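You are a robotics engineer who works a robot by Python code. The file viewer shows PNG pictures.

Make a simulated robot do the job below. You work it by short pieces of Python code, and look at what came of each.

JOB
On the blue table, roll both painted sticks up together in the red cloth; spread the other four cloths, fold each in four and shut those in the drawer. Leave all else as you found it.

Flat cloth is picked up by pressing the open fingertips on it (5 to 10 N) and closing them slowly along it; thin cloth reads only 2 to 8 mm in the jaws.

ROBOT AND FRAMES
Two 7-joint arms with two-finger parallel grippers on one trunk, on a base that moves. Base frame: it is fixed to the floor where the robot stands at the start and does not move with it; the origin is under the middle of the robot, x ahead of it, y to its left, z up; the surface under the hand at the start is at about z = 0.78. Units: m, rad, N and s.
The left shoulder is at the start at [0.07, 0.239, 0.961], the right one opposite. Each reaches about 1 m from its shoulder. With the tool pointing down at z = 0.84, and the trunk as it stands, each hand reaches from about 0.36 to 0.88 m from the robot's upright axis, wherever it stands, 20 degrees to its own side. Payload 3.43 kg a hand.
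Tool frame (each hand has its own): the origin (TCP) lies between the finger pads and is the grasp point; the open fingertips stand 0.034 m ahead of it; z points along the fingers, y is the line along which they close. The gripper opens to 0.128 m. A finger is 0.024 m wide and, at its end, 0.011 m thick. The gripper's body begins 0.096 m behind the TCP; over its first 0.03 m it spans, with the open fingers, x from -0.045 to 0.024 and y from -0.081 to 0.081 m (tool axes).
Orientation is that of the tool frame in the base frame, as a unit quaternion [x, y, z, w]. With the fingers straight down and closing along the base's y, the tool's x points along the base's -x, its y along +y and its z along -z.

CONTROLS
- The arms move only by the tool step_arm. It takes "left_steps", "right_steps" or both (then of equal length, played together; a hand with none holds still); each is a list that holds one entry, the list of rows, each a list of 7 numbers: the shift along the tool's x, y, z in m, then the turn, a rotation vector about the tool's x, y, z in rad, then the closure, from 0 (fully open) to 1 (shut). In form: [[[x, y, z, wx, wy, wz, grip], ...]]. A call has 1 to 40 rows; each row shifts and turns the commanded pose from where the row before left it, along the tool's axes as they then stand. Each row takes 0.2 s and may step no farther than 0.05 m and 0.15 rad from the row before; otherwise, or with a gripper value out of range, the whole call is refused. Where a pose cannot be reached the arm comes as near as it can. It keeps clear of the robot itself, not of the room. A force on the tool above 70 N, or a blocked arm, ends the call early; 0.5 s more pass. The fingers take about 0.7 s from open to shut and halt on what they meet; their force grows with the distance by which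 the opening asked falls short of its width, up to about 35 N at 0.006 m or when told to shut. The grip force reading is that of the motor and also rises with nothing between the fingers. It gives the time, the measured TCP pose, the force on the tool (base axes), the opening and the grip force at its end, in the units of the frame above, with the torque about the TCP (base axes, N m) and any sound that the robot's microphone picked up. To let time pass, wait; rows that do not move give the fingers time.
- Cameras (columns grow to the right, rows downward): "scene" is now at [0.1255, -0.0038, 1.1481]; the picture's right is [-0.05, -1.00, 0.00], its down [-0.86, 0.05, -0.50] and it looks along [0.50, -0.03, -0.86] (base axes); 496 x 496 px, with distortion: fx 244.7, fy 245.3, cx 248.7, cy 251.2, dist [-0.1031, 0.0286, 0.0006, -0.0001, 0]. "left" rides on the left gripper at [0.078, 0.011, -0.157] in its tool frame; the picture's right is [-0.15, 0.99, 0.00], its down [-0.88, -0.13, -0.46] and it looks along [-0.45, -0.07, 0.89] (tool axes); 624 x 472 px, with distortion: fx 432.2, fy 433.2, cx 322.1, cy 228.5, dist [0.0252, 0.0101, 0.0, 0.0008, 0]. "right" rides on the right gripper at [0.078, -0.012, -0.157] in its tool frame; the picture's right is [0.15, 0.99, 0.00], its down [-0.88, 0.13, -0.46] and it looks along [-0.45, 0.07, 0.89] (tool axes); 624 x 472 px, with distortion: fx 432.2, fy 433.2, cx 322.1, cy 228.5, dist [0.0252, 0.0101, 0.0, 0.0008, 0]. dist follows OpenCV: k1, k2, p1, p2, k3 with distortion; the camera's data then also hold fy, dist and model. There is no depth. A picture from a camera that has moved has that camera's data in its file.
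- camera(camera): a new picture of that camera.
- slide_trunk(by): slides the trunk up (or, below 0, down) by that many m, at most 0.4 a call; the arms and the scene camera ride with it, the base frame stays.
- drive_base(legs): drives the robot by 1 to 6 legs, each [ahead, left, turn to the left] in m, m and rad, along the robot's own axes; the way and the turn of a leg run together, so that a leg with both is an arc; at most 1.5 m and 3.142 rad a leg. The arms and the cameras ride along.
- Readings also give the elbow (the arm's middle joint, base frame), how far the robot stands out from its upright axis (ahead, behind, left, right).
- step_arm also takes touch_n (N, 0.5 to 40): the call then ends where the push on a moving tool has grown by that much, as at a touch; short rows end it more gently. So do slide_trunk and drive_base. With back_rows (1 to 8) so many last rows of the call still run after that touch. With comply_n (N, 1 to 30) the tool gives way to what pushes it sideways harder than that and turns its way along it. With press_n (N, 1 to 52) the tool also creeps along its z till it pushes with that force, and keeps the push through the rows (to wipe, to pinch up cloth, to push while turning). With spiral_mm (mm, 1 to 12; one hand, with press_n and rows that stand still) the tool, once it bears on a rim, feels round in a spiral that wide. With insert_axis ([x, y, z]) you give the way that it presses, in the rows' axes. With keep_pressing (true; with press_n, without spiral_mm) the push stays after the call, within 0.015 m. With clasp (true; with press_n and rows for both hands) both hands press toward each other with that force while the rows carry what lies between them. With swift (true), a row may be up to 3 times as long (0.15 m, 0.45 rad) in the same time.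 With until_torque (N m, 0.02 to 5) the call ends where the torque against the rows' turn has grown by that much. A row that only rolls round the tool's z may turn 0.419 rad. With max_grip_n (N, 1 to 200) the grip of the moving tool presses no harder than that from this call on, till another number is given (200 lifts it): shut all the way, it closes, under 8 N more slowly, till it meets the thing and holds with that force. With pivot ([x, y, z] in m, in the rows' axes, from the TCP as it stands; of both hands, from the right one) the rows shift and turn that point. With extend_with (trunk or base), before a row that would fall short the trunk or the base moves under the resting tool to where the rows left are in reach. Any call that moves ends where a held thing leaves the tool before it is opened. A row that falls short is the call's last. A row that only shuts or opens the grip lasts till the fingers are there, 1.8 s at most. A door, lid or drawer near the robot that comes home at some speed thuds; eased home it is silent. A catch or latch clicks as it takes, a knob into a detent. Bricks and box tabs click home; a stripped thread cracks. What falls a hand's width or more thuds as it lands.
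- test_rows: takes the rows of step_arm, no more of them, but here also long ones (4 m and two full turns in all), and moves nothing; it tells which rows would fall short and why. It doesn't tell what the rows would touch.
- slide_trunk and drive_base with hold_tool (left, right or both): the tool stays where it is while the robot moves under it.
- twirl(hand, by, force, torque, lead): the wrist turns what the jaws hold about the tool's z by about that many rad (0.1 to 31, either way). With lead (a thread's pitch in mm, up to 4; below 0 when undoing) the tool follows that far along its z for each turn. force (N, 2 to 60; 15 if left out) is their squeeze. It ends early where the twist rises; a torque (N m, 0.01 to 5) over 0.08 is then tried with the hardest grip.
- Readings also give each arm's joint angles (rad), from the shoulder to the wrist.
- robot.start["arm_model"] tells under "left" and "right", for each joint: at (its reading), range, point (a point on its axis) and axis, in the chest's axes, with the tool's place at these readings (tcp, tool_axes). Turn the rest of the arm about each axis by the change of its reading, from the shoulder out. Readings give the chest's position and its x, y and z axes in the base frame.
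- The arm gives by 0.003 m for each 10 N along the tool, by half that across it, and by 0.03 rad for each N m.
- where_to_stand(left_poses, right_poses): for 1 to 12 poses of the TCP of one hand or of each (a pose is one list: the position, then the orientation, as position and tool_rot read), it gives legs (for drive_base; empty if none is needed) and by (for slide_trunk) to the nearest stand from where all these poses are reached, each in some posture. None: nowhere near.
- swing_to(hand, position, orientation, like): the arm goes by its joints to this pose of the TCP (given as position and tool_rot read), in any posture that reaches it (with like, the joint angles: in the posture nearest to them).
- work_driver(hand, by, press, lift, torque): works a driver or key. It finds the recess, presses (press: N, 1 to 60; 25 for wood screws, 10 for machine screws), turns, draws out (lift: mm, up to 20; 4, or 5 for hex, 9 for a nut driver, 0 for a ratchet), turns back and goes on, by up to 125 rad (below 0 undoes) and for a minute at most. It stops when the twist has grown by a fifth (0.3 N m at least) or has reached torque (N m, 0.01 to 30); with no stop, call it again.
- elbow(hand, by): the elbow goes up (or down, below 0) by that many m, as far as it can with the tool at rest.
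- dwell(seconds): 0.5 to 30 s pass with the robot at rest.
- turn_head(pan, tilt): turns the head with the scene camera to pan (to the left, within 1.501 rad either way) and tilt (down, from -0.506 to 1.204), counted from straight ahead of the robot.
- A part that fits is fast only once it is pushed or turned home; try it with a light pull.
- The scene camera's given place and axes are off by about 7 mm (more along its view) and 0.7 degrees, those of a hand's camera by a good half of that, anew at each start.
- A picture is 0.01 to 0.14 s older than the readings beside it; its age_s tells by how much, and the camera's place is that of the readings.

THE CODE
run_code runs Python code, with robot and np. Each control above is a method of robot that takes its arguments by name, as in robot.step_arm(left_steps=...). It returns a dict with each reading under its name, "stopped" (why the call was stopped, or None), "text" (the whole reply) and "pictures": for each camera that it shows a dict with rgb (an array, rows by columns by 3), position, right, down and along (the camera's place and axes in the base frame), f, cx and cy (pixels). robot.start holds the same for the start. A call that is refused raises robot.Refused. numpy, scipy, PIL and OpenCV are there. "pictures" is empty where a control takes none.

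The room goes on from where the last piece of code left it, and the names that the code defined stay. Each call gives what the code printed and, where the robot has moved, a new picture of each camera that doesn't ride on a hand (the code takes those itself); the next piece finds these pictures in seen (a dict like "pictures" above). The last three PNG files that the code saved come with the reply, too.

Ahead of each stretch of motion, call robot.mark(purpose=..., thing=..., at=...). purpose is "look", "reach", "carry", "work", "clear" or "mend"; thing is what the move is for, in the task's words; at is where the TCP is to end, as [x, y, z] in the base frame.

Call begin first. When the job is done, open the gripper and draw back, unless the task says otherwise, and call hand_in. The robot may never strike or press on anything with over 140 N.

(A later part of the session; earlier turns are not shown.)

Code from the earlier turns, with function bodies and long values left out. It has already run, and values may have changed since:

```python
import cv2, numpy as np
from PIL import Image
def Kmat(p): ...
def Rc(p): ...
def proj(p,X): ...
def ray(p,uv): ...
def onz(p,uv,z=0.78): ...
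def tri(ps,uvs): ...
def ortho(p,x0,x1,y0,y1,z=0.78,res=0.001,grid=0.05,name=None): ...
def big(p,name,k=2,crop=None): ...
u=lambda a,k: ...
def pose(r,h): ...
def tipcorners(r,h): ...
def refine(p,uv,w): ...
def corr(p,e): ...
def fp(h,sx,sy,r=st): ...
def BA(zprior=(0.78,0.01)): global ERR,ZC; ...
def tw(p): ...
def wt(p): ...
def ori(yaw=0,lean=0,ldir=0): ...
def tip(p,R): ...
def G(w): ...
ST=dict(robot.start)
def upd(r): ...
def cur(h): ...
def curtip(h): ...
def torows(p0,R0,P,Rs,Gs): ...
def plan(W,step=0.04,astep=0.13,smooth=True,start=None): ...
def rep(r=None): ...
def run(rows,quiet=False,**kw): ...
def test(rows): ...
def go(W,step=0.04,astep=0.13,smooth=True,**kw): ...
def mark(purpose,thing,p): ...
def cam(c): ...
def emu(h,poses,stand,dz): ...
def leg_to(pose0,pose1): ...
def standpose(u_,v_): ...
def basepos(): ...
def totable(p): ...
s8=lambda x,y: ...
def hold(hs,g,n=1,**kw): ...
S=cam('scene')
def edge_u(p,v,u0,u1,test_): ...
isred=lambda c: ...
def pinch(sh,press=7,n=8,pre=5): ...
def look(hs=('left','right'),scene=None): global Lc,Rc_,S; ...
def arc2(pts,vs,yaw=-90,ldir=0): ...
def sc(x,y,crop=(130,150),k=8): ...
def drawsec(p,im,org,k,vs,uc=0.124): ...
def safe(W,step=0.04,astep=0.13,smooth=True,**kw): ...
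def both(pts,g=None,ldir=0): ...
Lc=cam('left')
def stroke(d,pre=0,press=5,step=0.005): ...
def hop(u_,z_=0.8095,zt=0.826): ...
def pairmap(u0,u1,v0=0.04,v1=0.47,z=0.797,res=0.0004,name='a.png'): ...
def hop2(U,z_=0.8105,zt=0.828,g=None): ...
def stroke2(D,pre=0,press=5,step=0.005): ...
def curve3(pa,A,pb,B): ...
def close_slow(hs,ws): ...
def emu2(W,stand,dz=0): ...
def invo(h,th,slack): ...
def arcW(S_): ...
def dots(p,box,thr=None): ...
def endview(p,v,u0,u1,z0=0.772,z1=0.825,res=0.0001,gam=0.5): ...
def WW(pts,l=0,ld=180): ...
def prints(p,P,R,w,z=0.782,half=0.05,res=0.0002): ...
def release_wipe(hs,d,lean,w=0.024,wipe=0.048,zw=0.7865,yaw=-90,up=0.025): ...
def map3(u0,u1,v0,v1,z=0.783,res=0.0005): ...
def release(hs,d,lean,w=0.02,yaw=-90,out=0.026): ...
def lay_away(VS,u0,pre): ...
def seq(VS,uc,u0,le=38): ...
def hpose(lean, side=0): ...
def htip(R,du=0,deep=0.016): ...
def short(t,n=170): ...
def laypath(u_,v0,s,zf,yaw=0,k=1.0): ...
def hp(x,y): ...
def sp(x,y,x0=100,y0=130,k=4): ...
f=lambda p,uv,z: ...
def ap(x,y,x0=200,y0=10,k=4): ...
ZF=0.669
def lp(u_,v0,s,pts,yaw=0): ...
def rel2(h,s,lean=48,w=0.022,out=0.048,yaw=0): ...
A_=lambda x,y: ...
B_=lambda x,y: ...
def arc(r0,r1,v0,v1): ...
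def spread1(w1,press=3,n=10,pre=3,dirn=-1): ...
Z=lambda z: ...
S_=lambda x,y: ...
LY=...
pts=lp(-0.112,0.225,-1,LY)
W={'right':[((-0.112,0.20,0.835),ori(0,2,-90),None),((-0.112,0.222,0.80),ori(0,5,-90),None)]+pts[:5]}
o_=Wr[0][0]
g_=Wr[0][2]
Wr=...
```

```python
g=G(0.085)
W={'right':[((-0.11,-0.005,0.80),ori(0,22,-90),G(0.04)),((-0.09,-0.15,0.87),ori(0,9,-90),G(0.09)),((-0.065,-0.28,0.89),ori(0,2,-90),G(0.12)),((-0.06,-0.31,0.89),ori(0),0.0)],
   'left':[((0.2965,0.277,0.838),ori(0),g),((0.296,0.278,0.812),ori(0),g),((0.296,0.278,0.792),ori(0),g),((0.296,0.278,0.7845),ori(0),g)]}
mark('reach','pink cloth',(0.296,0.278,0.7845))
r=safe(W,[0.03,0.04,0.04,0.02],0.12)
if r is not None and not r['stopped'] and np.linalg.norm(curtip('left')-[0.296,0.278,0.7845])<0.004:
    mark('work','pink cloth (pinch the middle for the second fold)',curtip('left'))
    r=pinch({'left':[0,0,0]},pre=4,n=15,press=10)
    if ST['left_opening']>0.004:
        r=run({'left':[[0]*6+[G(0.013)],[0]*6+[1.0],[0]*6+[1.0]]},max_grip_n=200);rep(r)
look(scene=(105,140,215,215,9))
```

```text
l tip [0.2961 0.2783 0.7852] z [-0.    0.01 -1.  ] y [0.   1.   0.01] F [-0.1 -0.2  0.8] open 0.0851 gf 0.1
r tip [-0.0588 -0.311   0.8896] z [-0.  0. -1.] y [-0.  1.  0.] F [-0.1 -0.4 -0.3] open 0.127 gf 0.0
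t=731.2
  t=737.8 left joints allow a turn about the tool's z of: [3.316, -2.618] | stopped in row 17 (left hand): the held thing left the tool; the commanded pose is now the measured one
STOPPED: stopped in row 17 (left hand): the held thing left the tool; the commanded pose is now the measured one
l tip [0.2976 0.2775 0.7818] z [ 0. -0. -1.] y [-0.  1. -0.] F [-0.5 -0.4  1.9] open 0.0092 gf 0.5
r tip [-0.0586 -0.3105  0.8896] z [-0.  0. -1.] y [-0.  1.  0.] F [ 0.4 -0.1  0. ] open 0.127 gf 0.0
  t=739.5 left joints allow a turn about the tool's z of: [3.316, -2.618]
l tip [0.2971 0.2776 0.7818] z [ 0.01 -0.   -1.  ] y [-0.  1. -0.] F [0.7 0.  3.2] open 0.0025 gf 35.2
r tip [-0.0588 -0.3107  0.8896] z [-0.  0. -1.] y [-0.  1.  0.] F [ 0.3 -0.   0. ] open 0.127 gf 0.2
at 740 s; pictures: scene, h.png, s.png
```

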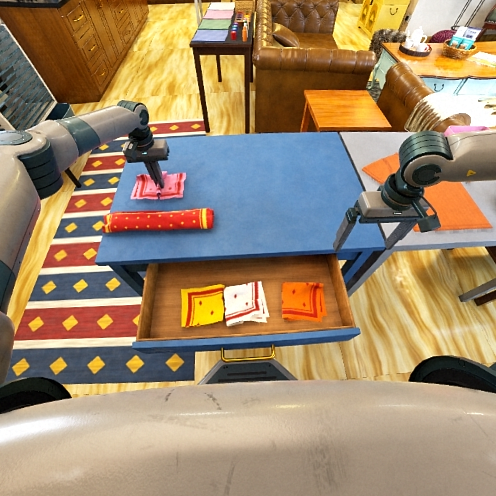

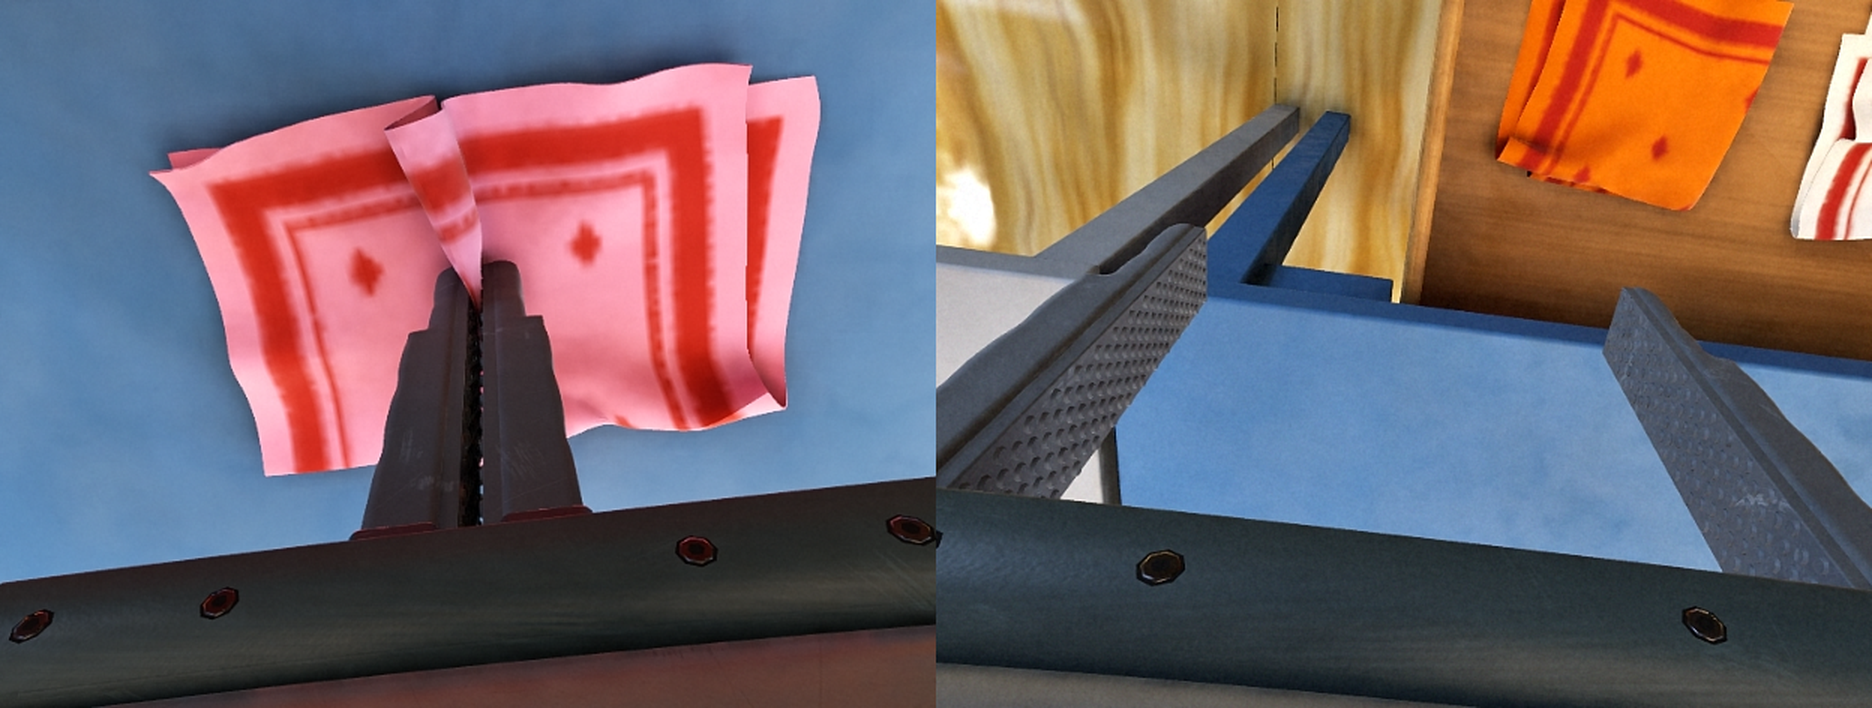

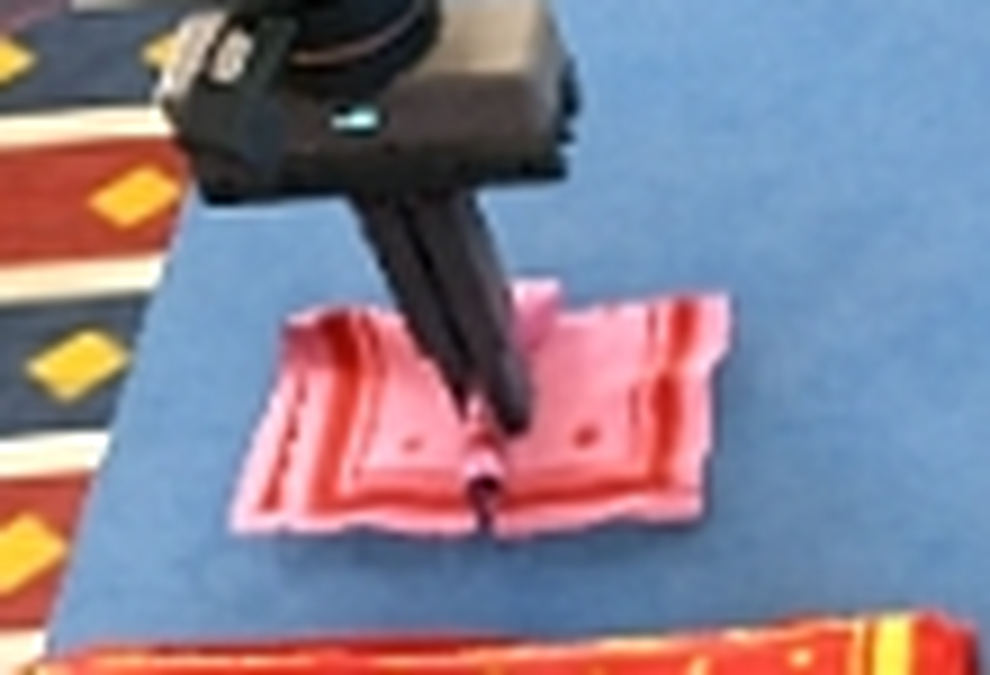

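```python
big(Lc,'a.png',6,(220,40,380,230))
ortho(Lc,0.19,0.40,0.14,0.42,0.7835,0.0003,0.02,'o3.png')
```

```text
at 740 s; pictures: a.png, o3.png
```

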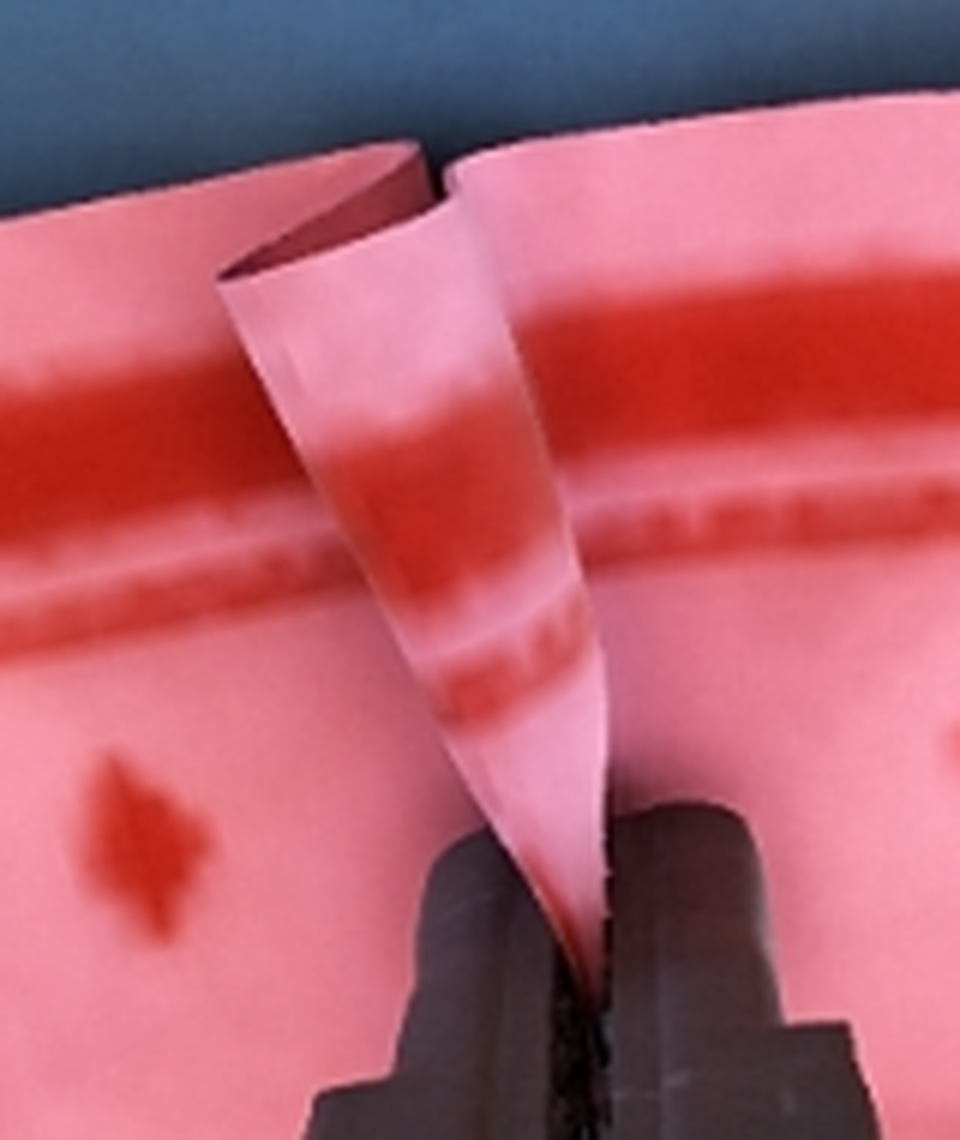

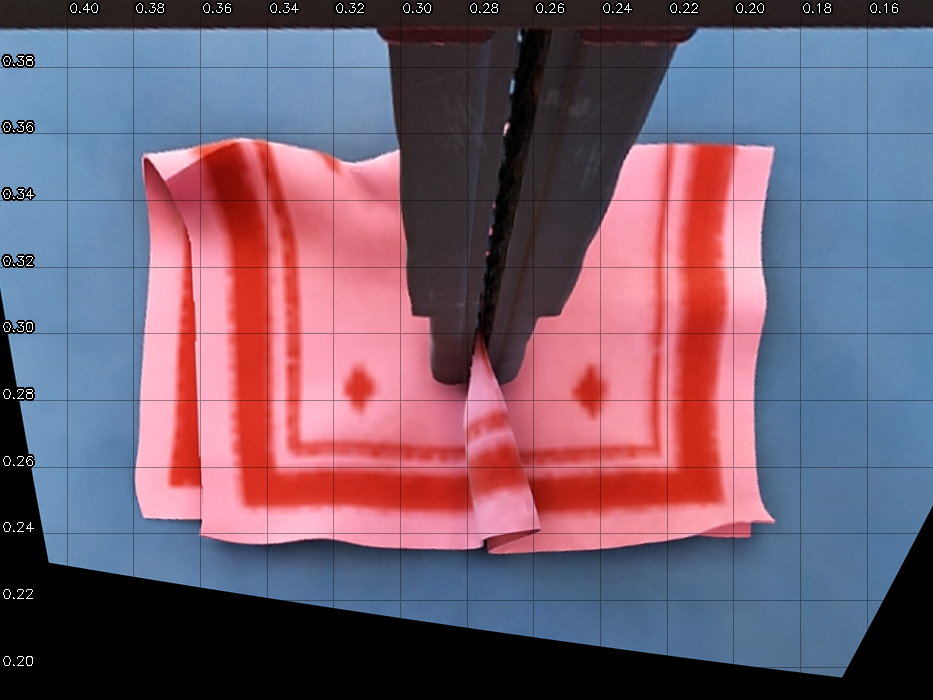

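```python
mark('work','pink cloth (second fold)',(0.297,0.2776,0.93))
r=safe({'left':[((0.297,0.2776,0.825),ori(0),None)]},0.012)
look(scene=(105,130,215,215,9))
```

```text
l tip [0.2973 0.2778 0.8245] z [-0.  0. -1.] y [-0.  1.  0.] F [ 0.2  0.1 -0.2] open 0.0025 gf 34.9
r tip [-0.0587 -0.3106  0.8896] z [-0.  0. -1.] y [-0.  1.  0.] F [ 0.2 -0.1  0.2] open 0.127 gf 0.1
t=741.2
at 741 s; pictures: scene, h.png, s.png
```

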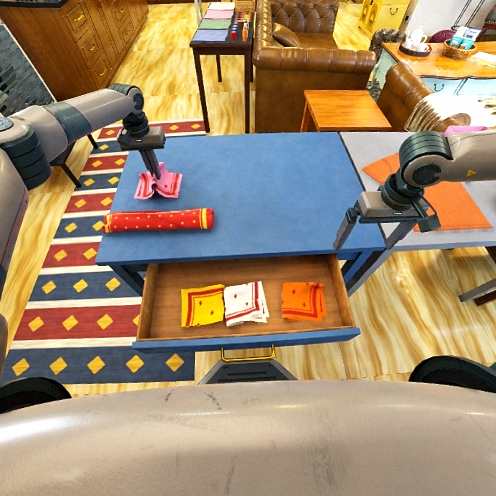

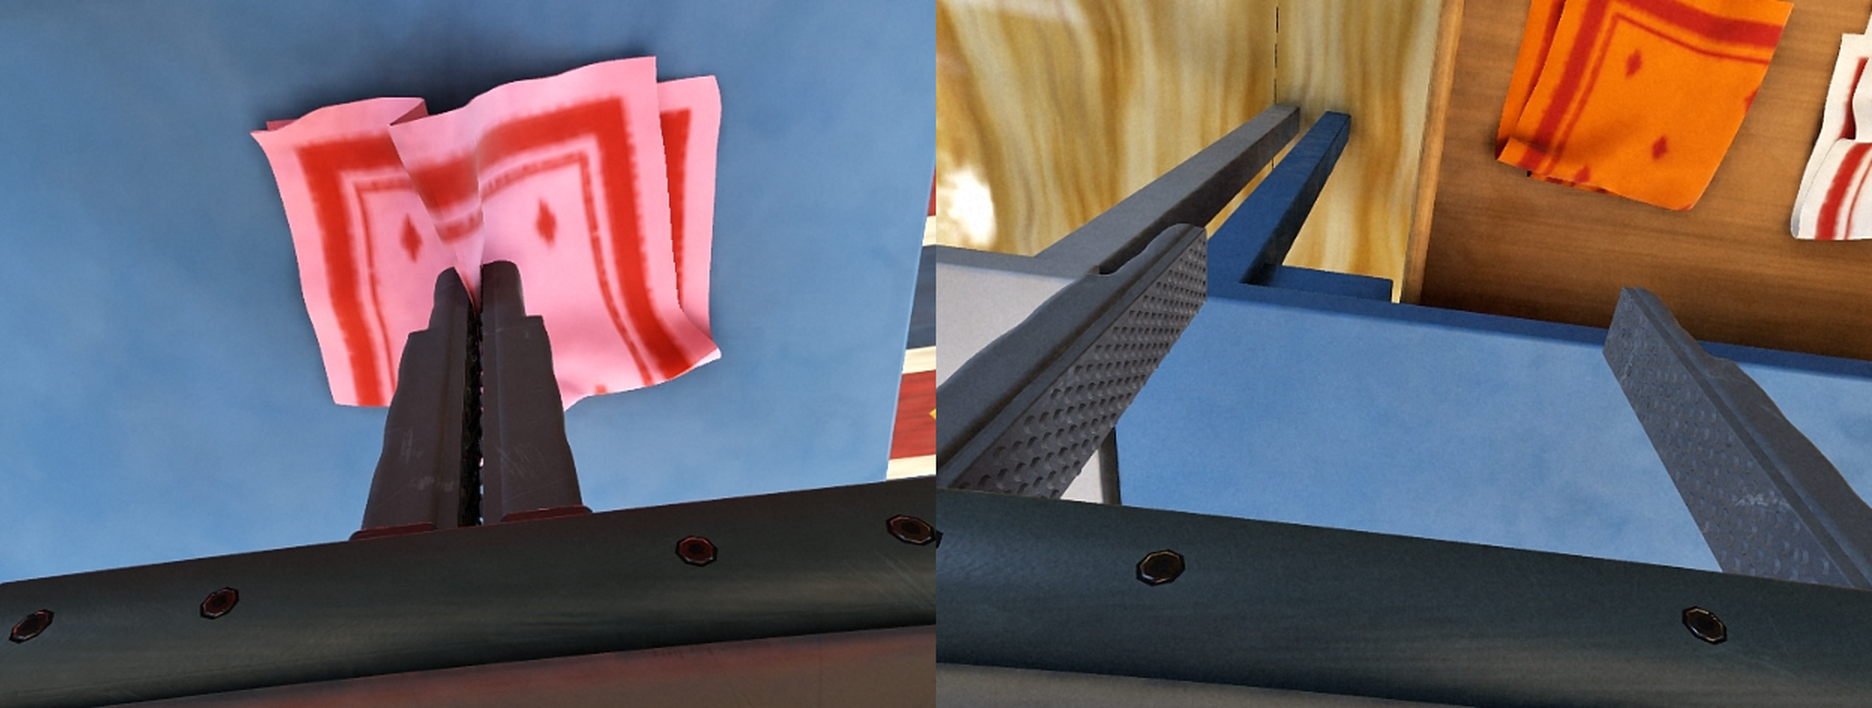

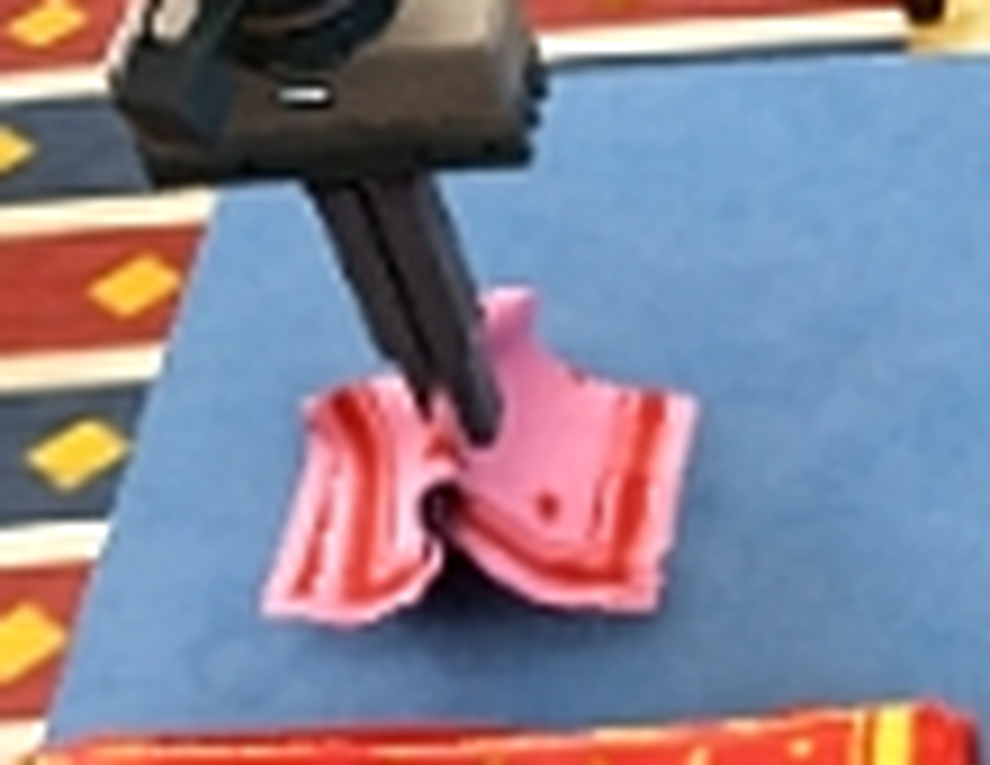

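```python
mark('carry','pink cloth into the drawer',(-0.112,0.215,0.87))
W={'left':[((0.297,0.2776,0.89),ori(0),None),((0.288,0.276,0.93),ori(0),None),((0.25,0.27,0.948),ori(0),None),((0.03,0.235,0.948),ori(0),None),((-0.075,0.22,0.93),ori(0),None),((-0.106,0.216,0.895),ori(0),None),((-0.112,0.215,0.87),ori(0),None)]}
r=safe(W,[0.014,0.016,0.022,0.03,0.028,0.018,0.012],0.1)
look(scene=(80,200,220,340,7))
```

```text
l tip [-0.1119  0.2156  0.8705] z [-0.   -0.01 -1.  ] y [-0.    1.   -0.01] F [ 0.3 -0.   0.4] open 0.0025 gf 34.9
r tip [-0.0588 -0.3103  0.8898] z [-0.  0. -1.] y [-0.  1.  0.] F [-0.1 -0.5  0.3] open 0.127 gf 0.0
t=747.8
at 748 s; pictures: scene, h.png, s.png
```

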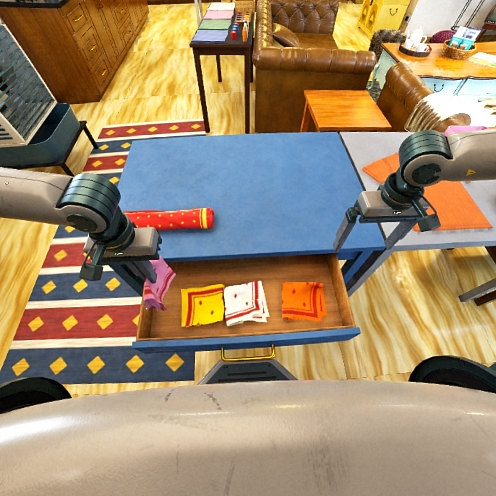

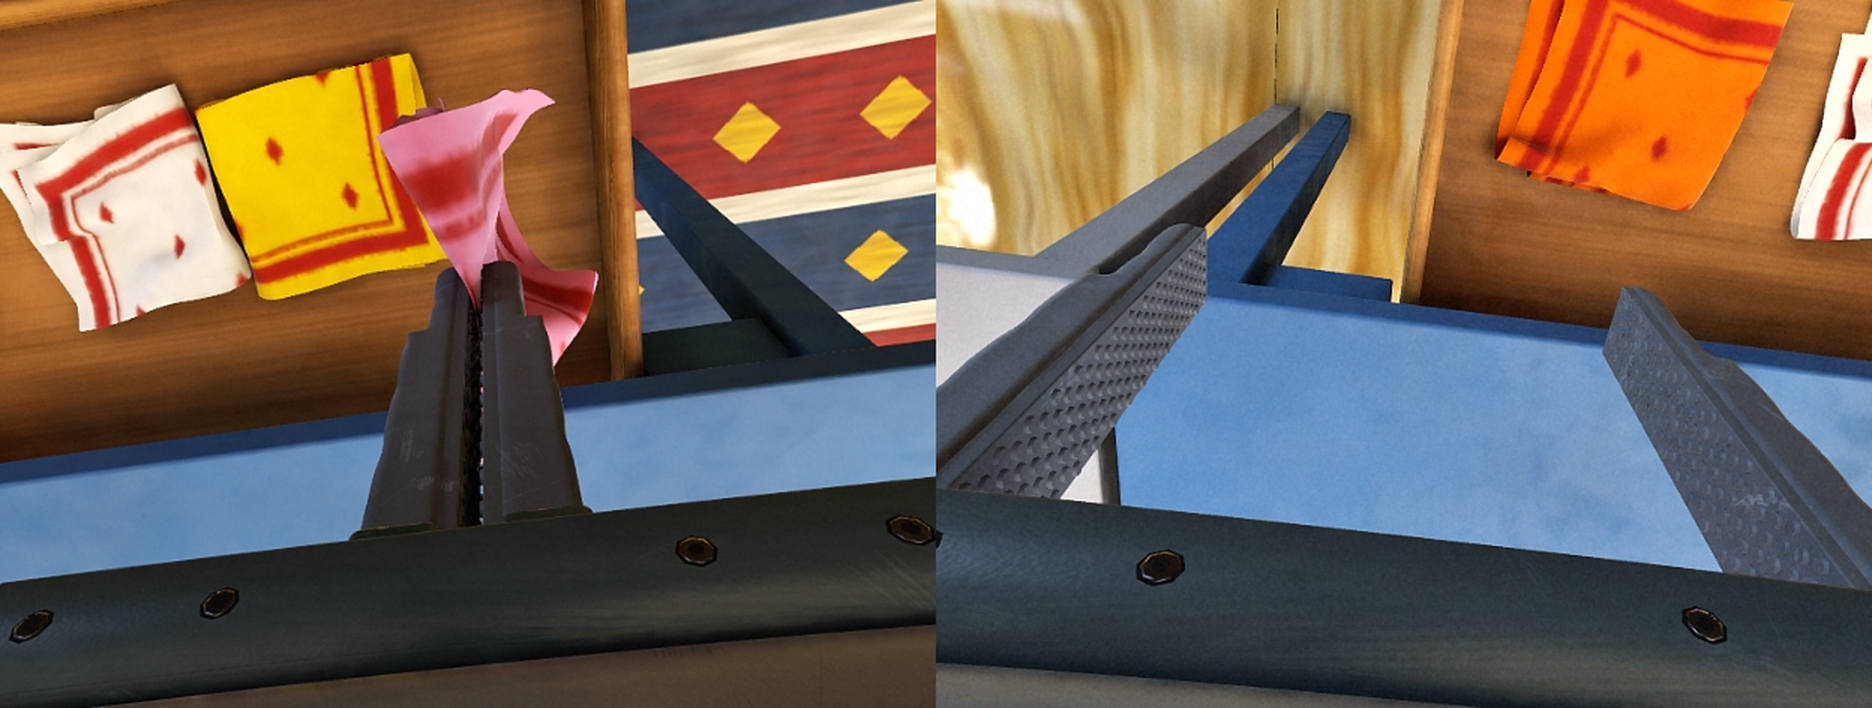

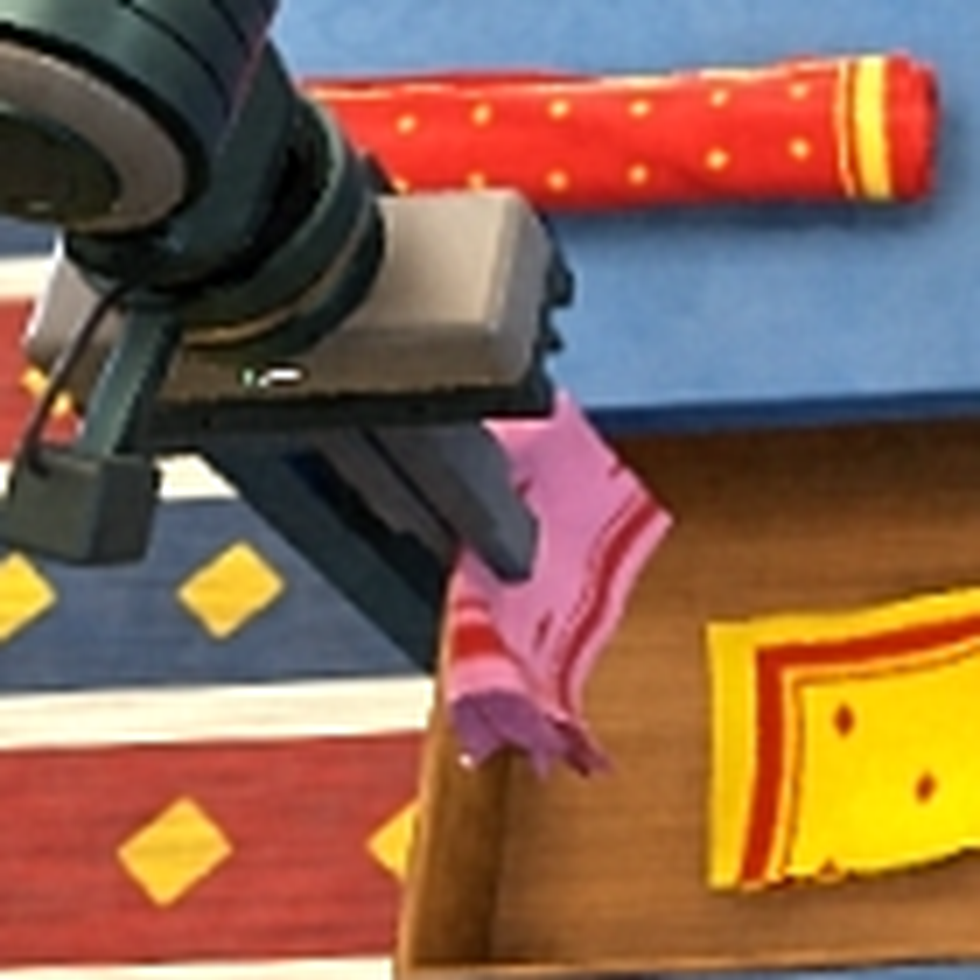

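```python
for n,a,b in (('near +v top',(554,102),(466,762)),('near +v inner',(441,98),(545,775)),('near -v',(383,117),(610,768)),('far -v',(430,310),(672,520))):
    X,e=tri([Lc,S],[hp(a[0],a[1]),sp(*b,80,200,7)]);print(n,(X-curtip('left')).round(3),e)
for z in (0.775,0.785,0.795): print(z,'far +v',(f(Lc,hp(598,272),z)-curtip('left')).round(3))
big(Lc,'a.png',5,(230,40,430,260))
ortho(Lc,-0.24,0.0,-0.08,0.32,ZF+0.003,0.0004,0.02,'o1.png')
```

```text
near +v top [-0.046  0.036 -0.083] [0.0008, 0.0008]
near +v inner [-0.059 -0.006 -0.057] [0.0029, 0.0029]
near -v [-0.056 -0.028 -0.059] [0.0034, 0.0034]
far -v [ 0.045 -0.032 -0.086] [0.0062, 0.0062]
0.775 far +v [ 0.035  0.05  -0.096]
0.785 far +v [ 0.031  0.049 -0.086]
0.795 far +v [ 0.027  0.047 -0.076]
at 748 s; pictures: a.png, o1.png
```

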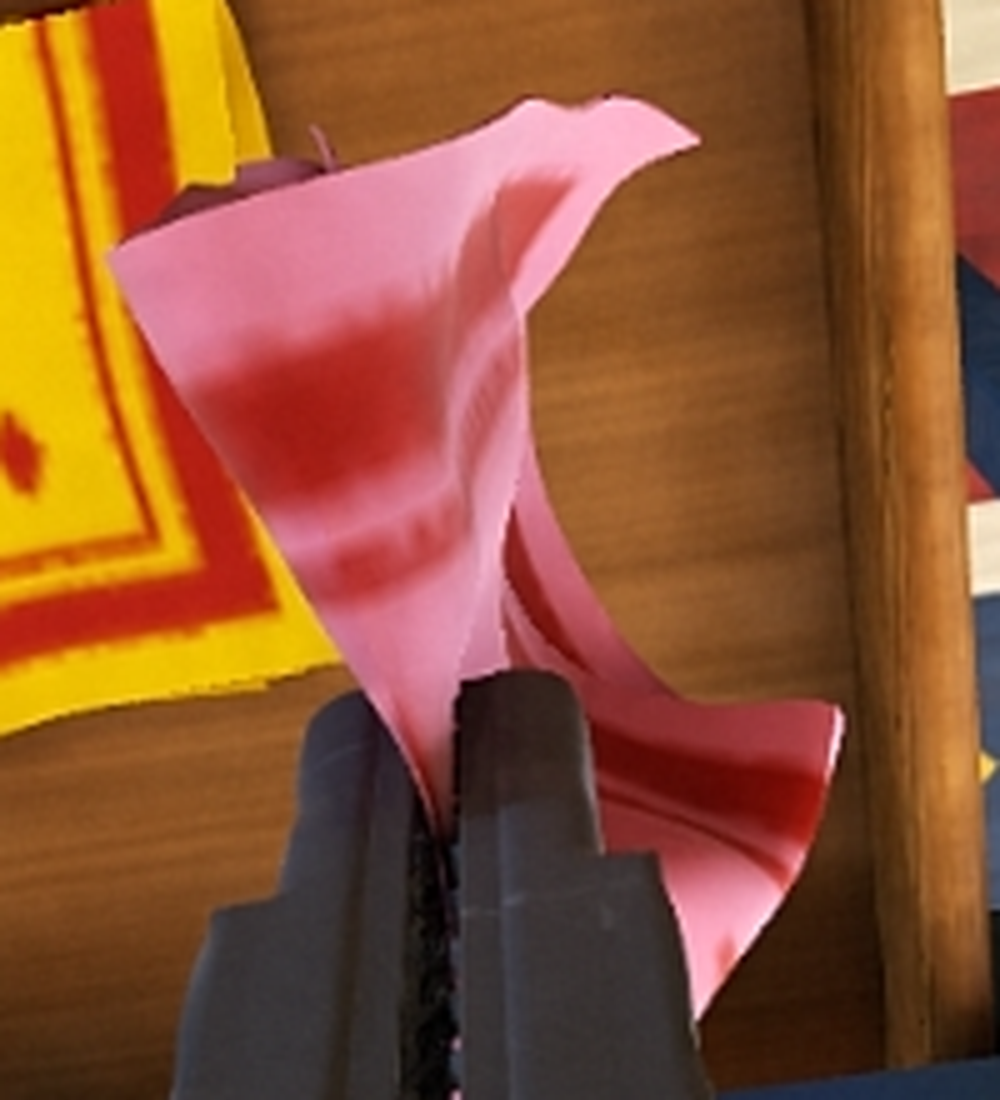

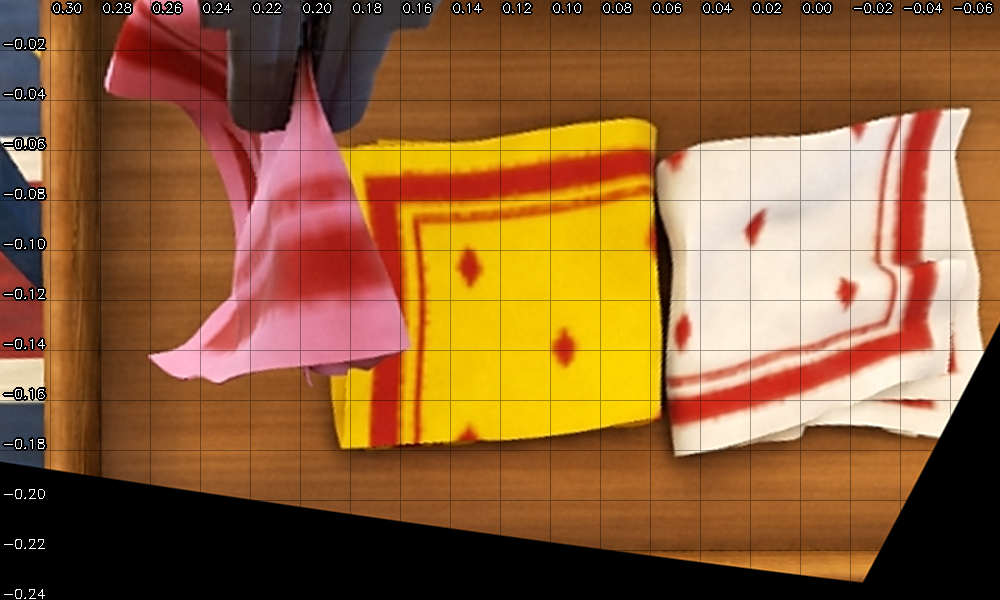

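```python
t_=curtip('left')
for n,b in (('inner +v',(545,775)),('-v a',(585,772)),('-v b',(610,768)),('far -v',(672,520))):
    for dz in (-0.075,-0.085,-0.10):
        X=f(S,sp(*b,80,200,7),t_[2]+dz);print(n,(X-t_).round(3),'-> left h.png',(np.array(proj(Lc,X)).ravel()*1.5).round())
Ss=[cam('scene') for _ in range(6)]
A=np.mean([s_['rgb'].astype(float) for s_ in Ss],0)
Image.fromarray(np.clip((A[250:320,130:190]/255)**0.7*255,0,255).astype('uint8')).resize((960,1120),Image.BICUBIC).save('a.png')
```

```text
inner +v [-0.056  0.002 -0.075] -> left h.png [468.  90.]
inner +v [-0.052  0.006 -0.085] -> left h.png [479.  95.]
inner +v [-0.047  0.011 -0.1  ] -> left h.png [493. 101.]
-v a [-0.055 -0.013 -0.075] -> left h.png [430.  98.]
-v a [-0.052 -0.009 -0.085] -> left h.png [442. 102.]
-v a [-0.047 -0.004 -0.1  ] -> left h.png [458. 108.]
-v b [-0.054 -0.022 -0.075] -> left h.png [407. 105.]
-v b [-0.05  -0.019 -0.085] -> left h.png [420. 109.]
-v b [-0.046 -0.014 -0.1  ] -> left h.png [436. 114.]
far -v [ 0.047 -0.036 -0.075] -> left h.png [421. 337.]
far -v [ 0.051 -0.033 -0.085] -> left h.png [431. 336.]
far -v [ 0.059 -0.028 -0.1  ] -> left h.png [445. 334.]
at 748 s; pictures: a.png
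```

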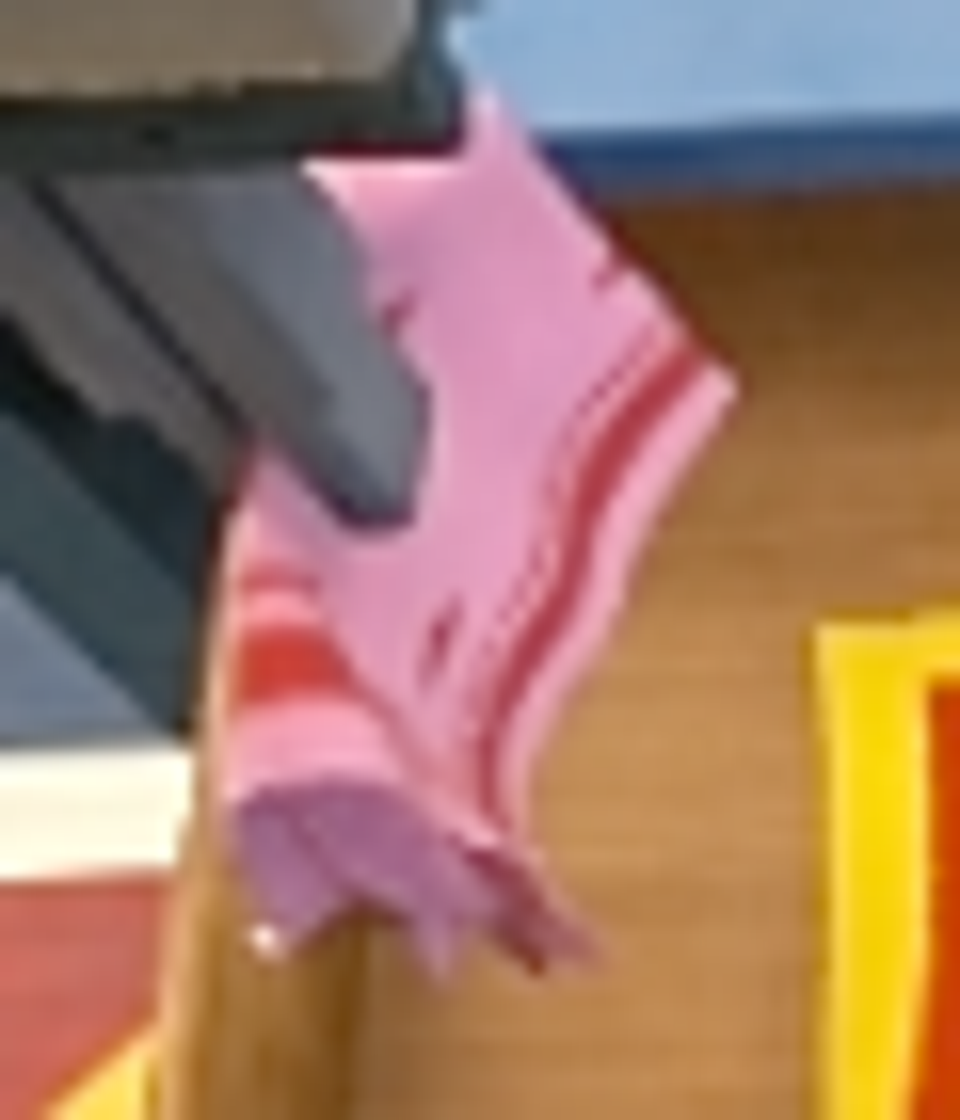

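```python
LP=[(0.0,0.117,8),(0.002,0.098,14),(0.012,0.087,18),(0.03,0.080,22),(0.052,0.072,26),(0.072,0.062,31),(0.089,0.048,37),(0.102,0.035,43),(0.110,0.026,48)]
pts=lp(-0.112,0.231,-1,LP)
mark('carry','pink cloth into the drawer',pts[-1][0])
W={'left':[((-0.112,0.219,0.82),ori(0,1,-90),None)]+pts[:6]}
print(emu2({'left':W['left']+pts[6:]},(-0.494,-0.003),0))
r=safe(W,[0.02,0.014,0.01,0.009,0.009,0.009,0.009],0.07)
look(scene=(115,240,265,350,7))
```

```text
every row is in reach
l tip [-0.112   0.1585  0.731 ] z [ 0.    0.51 -0.86] y [-0.    0.86  0.51] F [ 1.5  0.1 -1.4] open 0.0025 gf 35.0
r tip [-0.0587 -0.3109  0.8896] z [-0.  0. -1.] y [-0.  1.  0.] F [-0.1 -0.1  0. ] open 0.127 gf 0.1
t=751.7
at 752 s; pictures: scene, h.png, s.png
```

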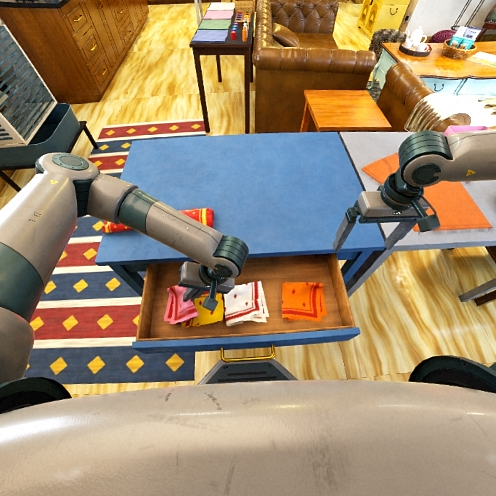

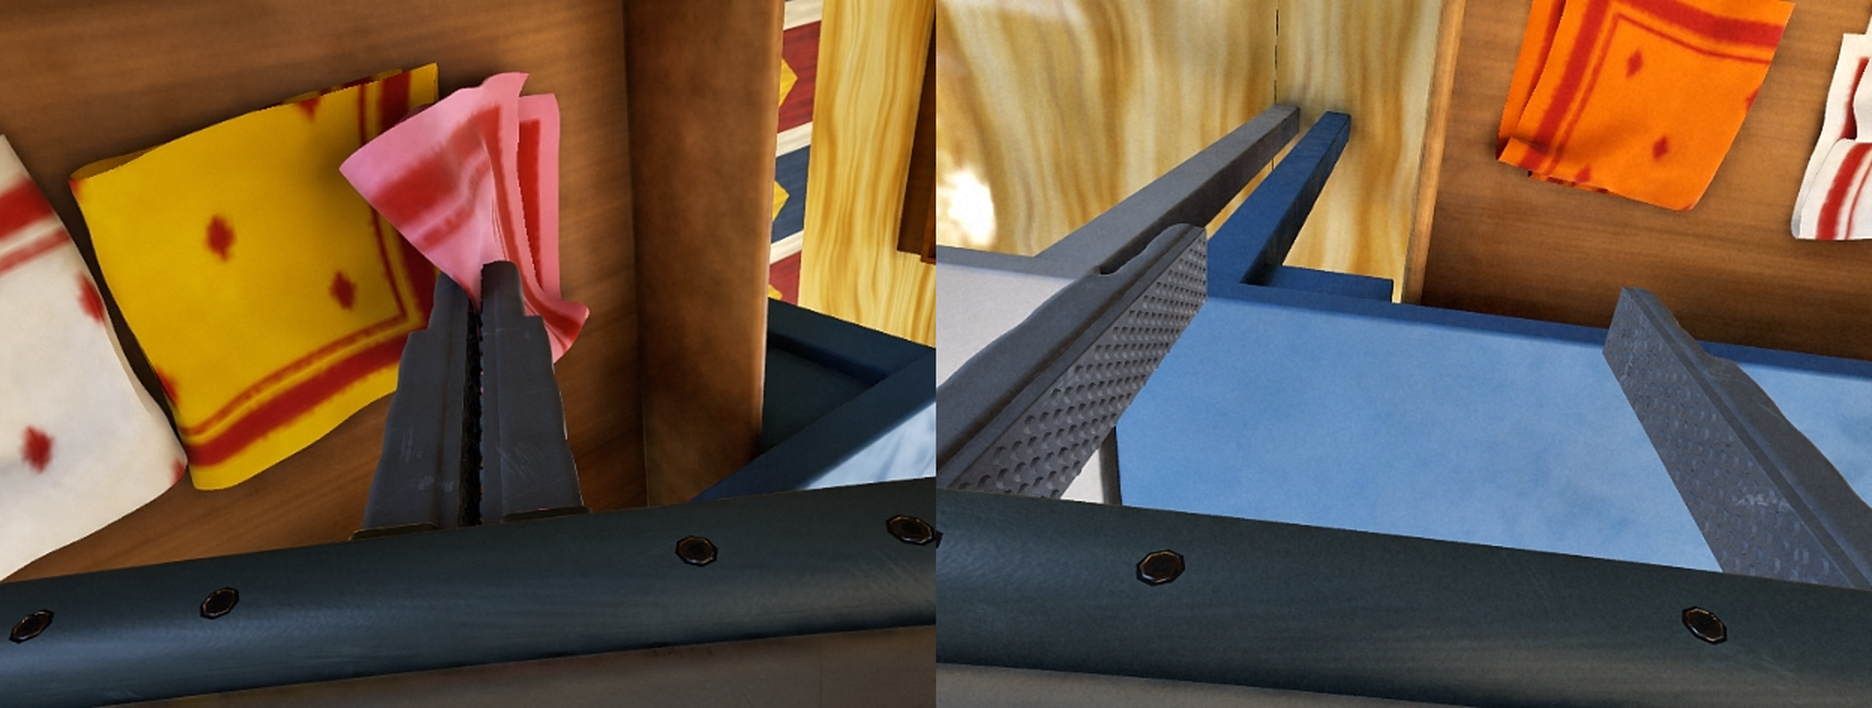

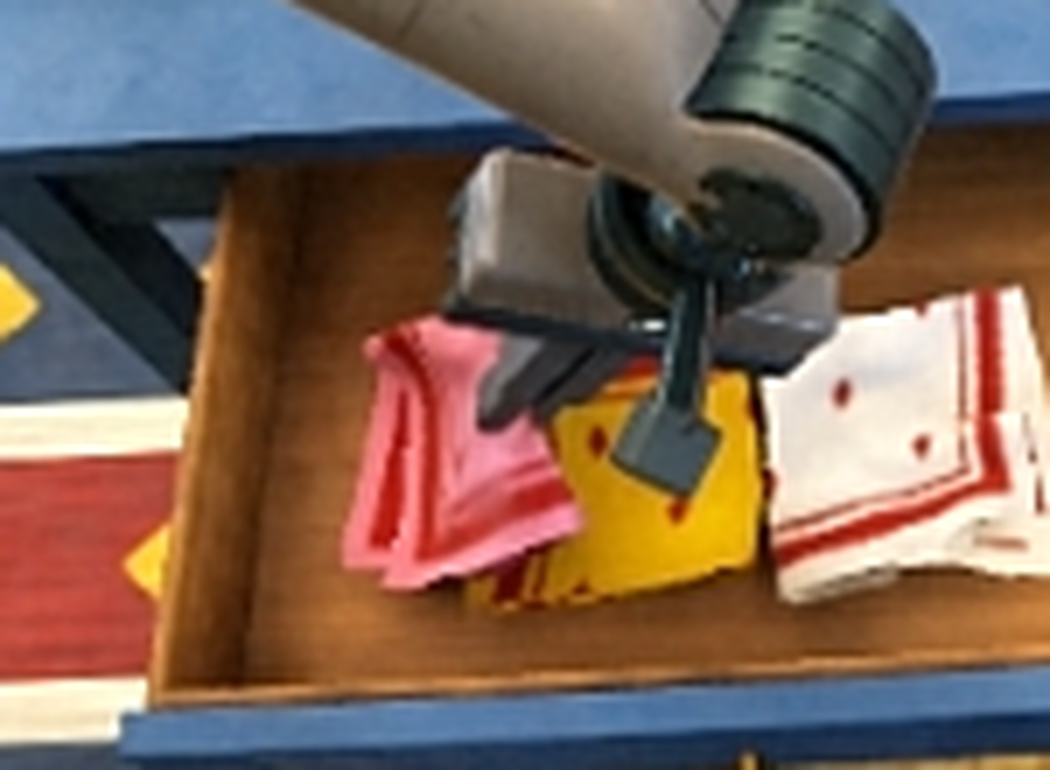

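```python
r=safe({'left':pts[6:]},0.011,0.07)
look(scene=(115,240,265,350,7))
```

```text
l tip [-0.1124  0.121   0.6946] z [ 0.    0.75 -0.67] y [0.   0.67 0.75] F [ 2.1  0.1 -1.2] open 0.0025 gf 34.7
r tip [-0.0587 -0.3108  0.8896] z [-0.  0. -1.] y [-0.  1.  0.] F [-0.  -0.3  0.2] open 0.127 gf 0.0
t=753.6
at 754 s; pictures: scene, h.png, s.png
```

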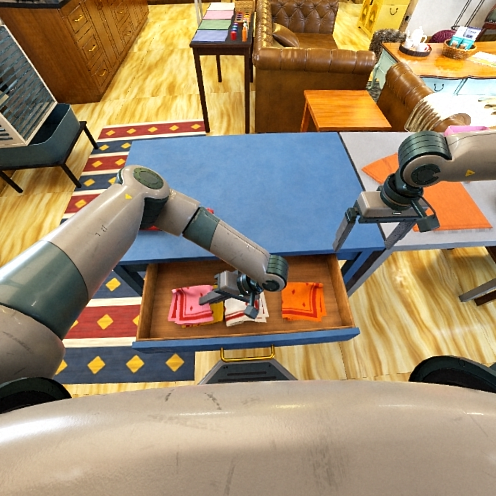

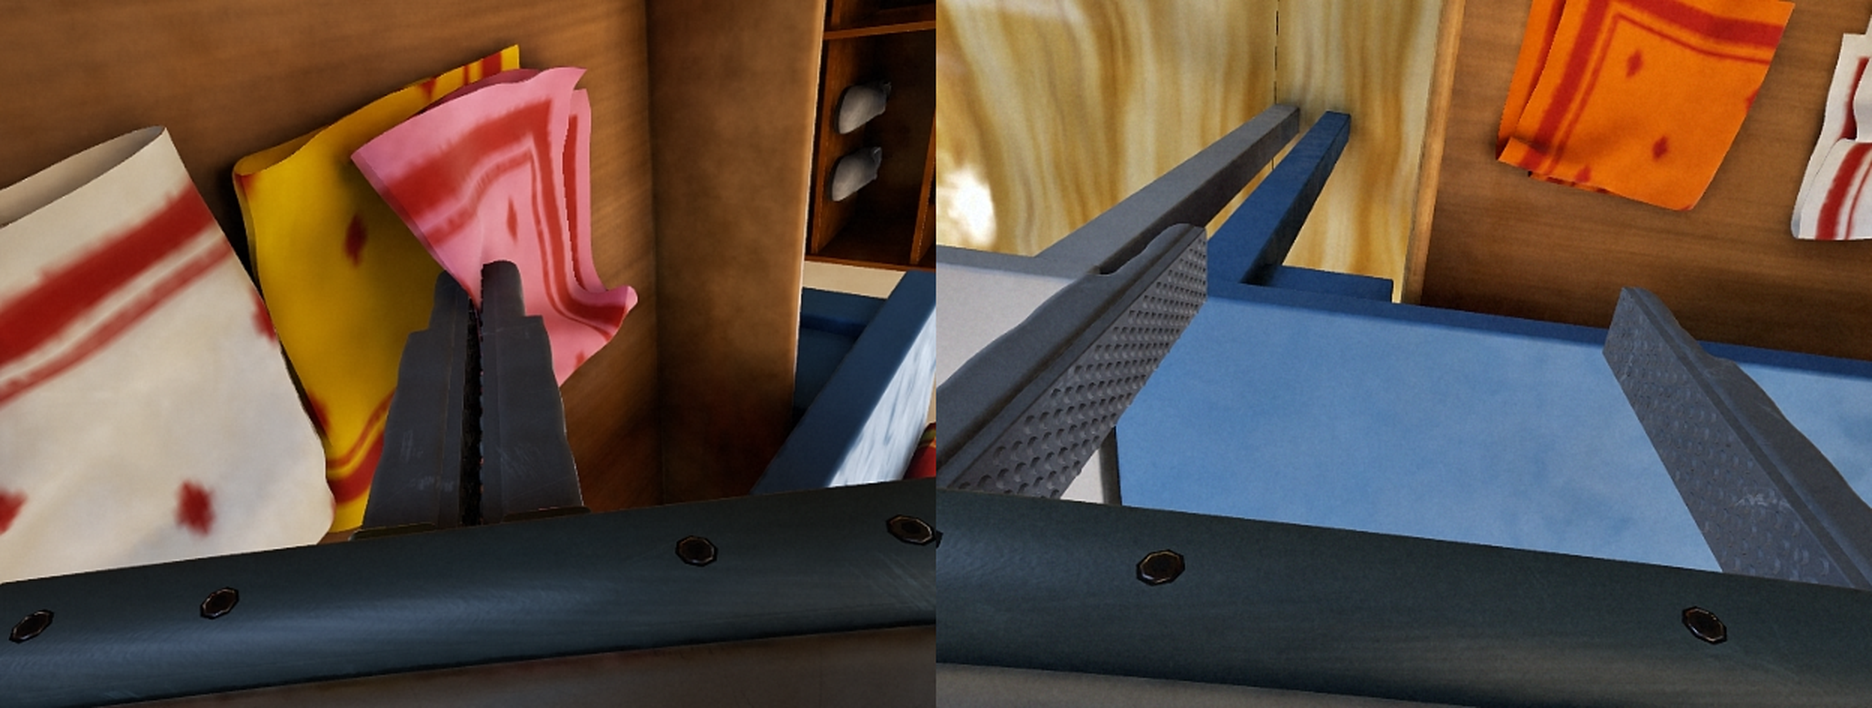

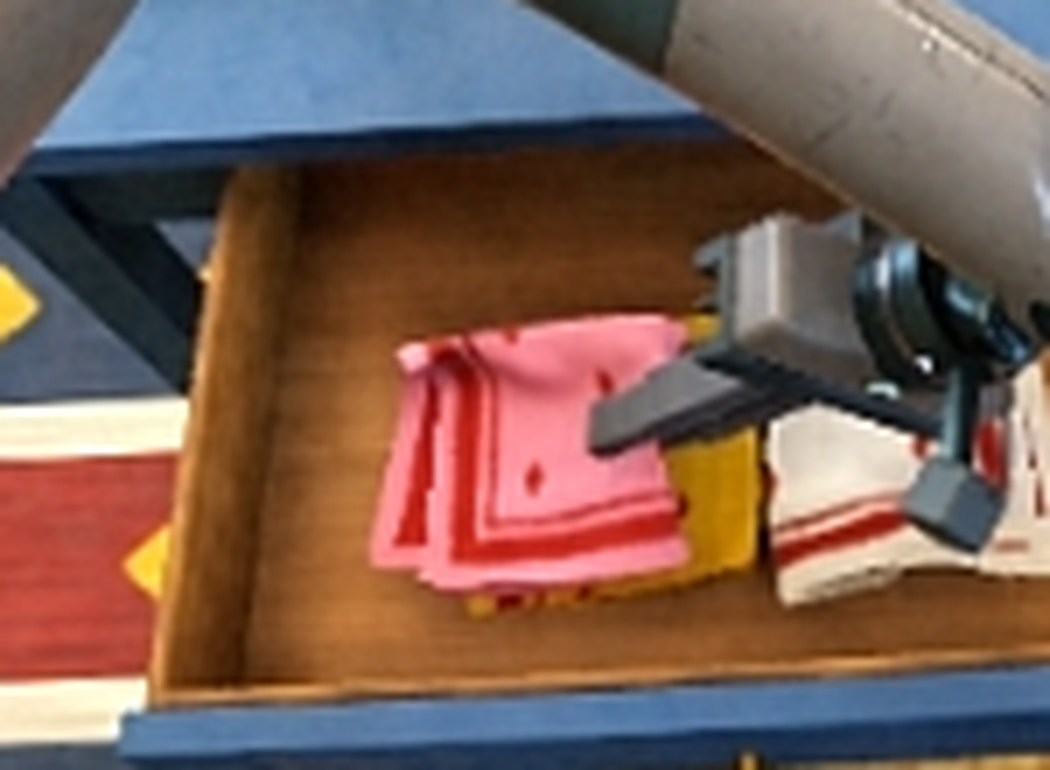

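```python
Wr,st=rel2('left',-1)
o_=Wr[0][0];g_=Wr[0][2]
Wr=[Wr[0],Wr[1],(o_+[0,-0.024,0.002],ori(0,48,-90),g_),(o_+[0,-0.046,0.009],ori(0,47,-90),g_),(o_+[0,-0.06,0.045],ori(0,32,-90),g_),(o_+[0,-0.062,0.075],ori(0,20,-90),g_)]
mark('clear','pink cloth',Wr[-1][0])
r=safe({'left':Wr},[0.004,0.002,0.01,0.012,0.018,0.02],0.1)
look(scene=(115,240,265,350,7))
```

```text
l tip [-0.112   0.0664  0.7771] z [-0.    0.34 -0.94] y [0.01 0.94 0.34] F [ 1.1 -0.  -1.1] open 0.0212 gf 0.1
r tip [-0.0587 -0.3109  0.8896] z [-0.  0. -1.] y [-0.  1.  0.] F [-0.1 -0.1  0.2] open 0.127 gf 0.0
t=757.7
at 758 s; pictures: scene, h.png, s.png
```

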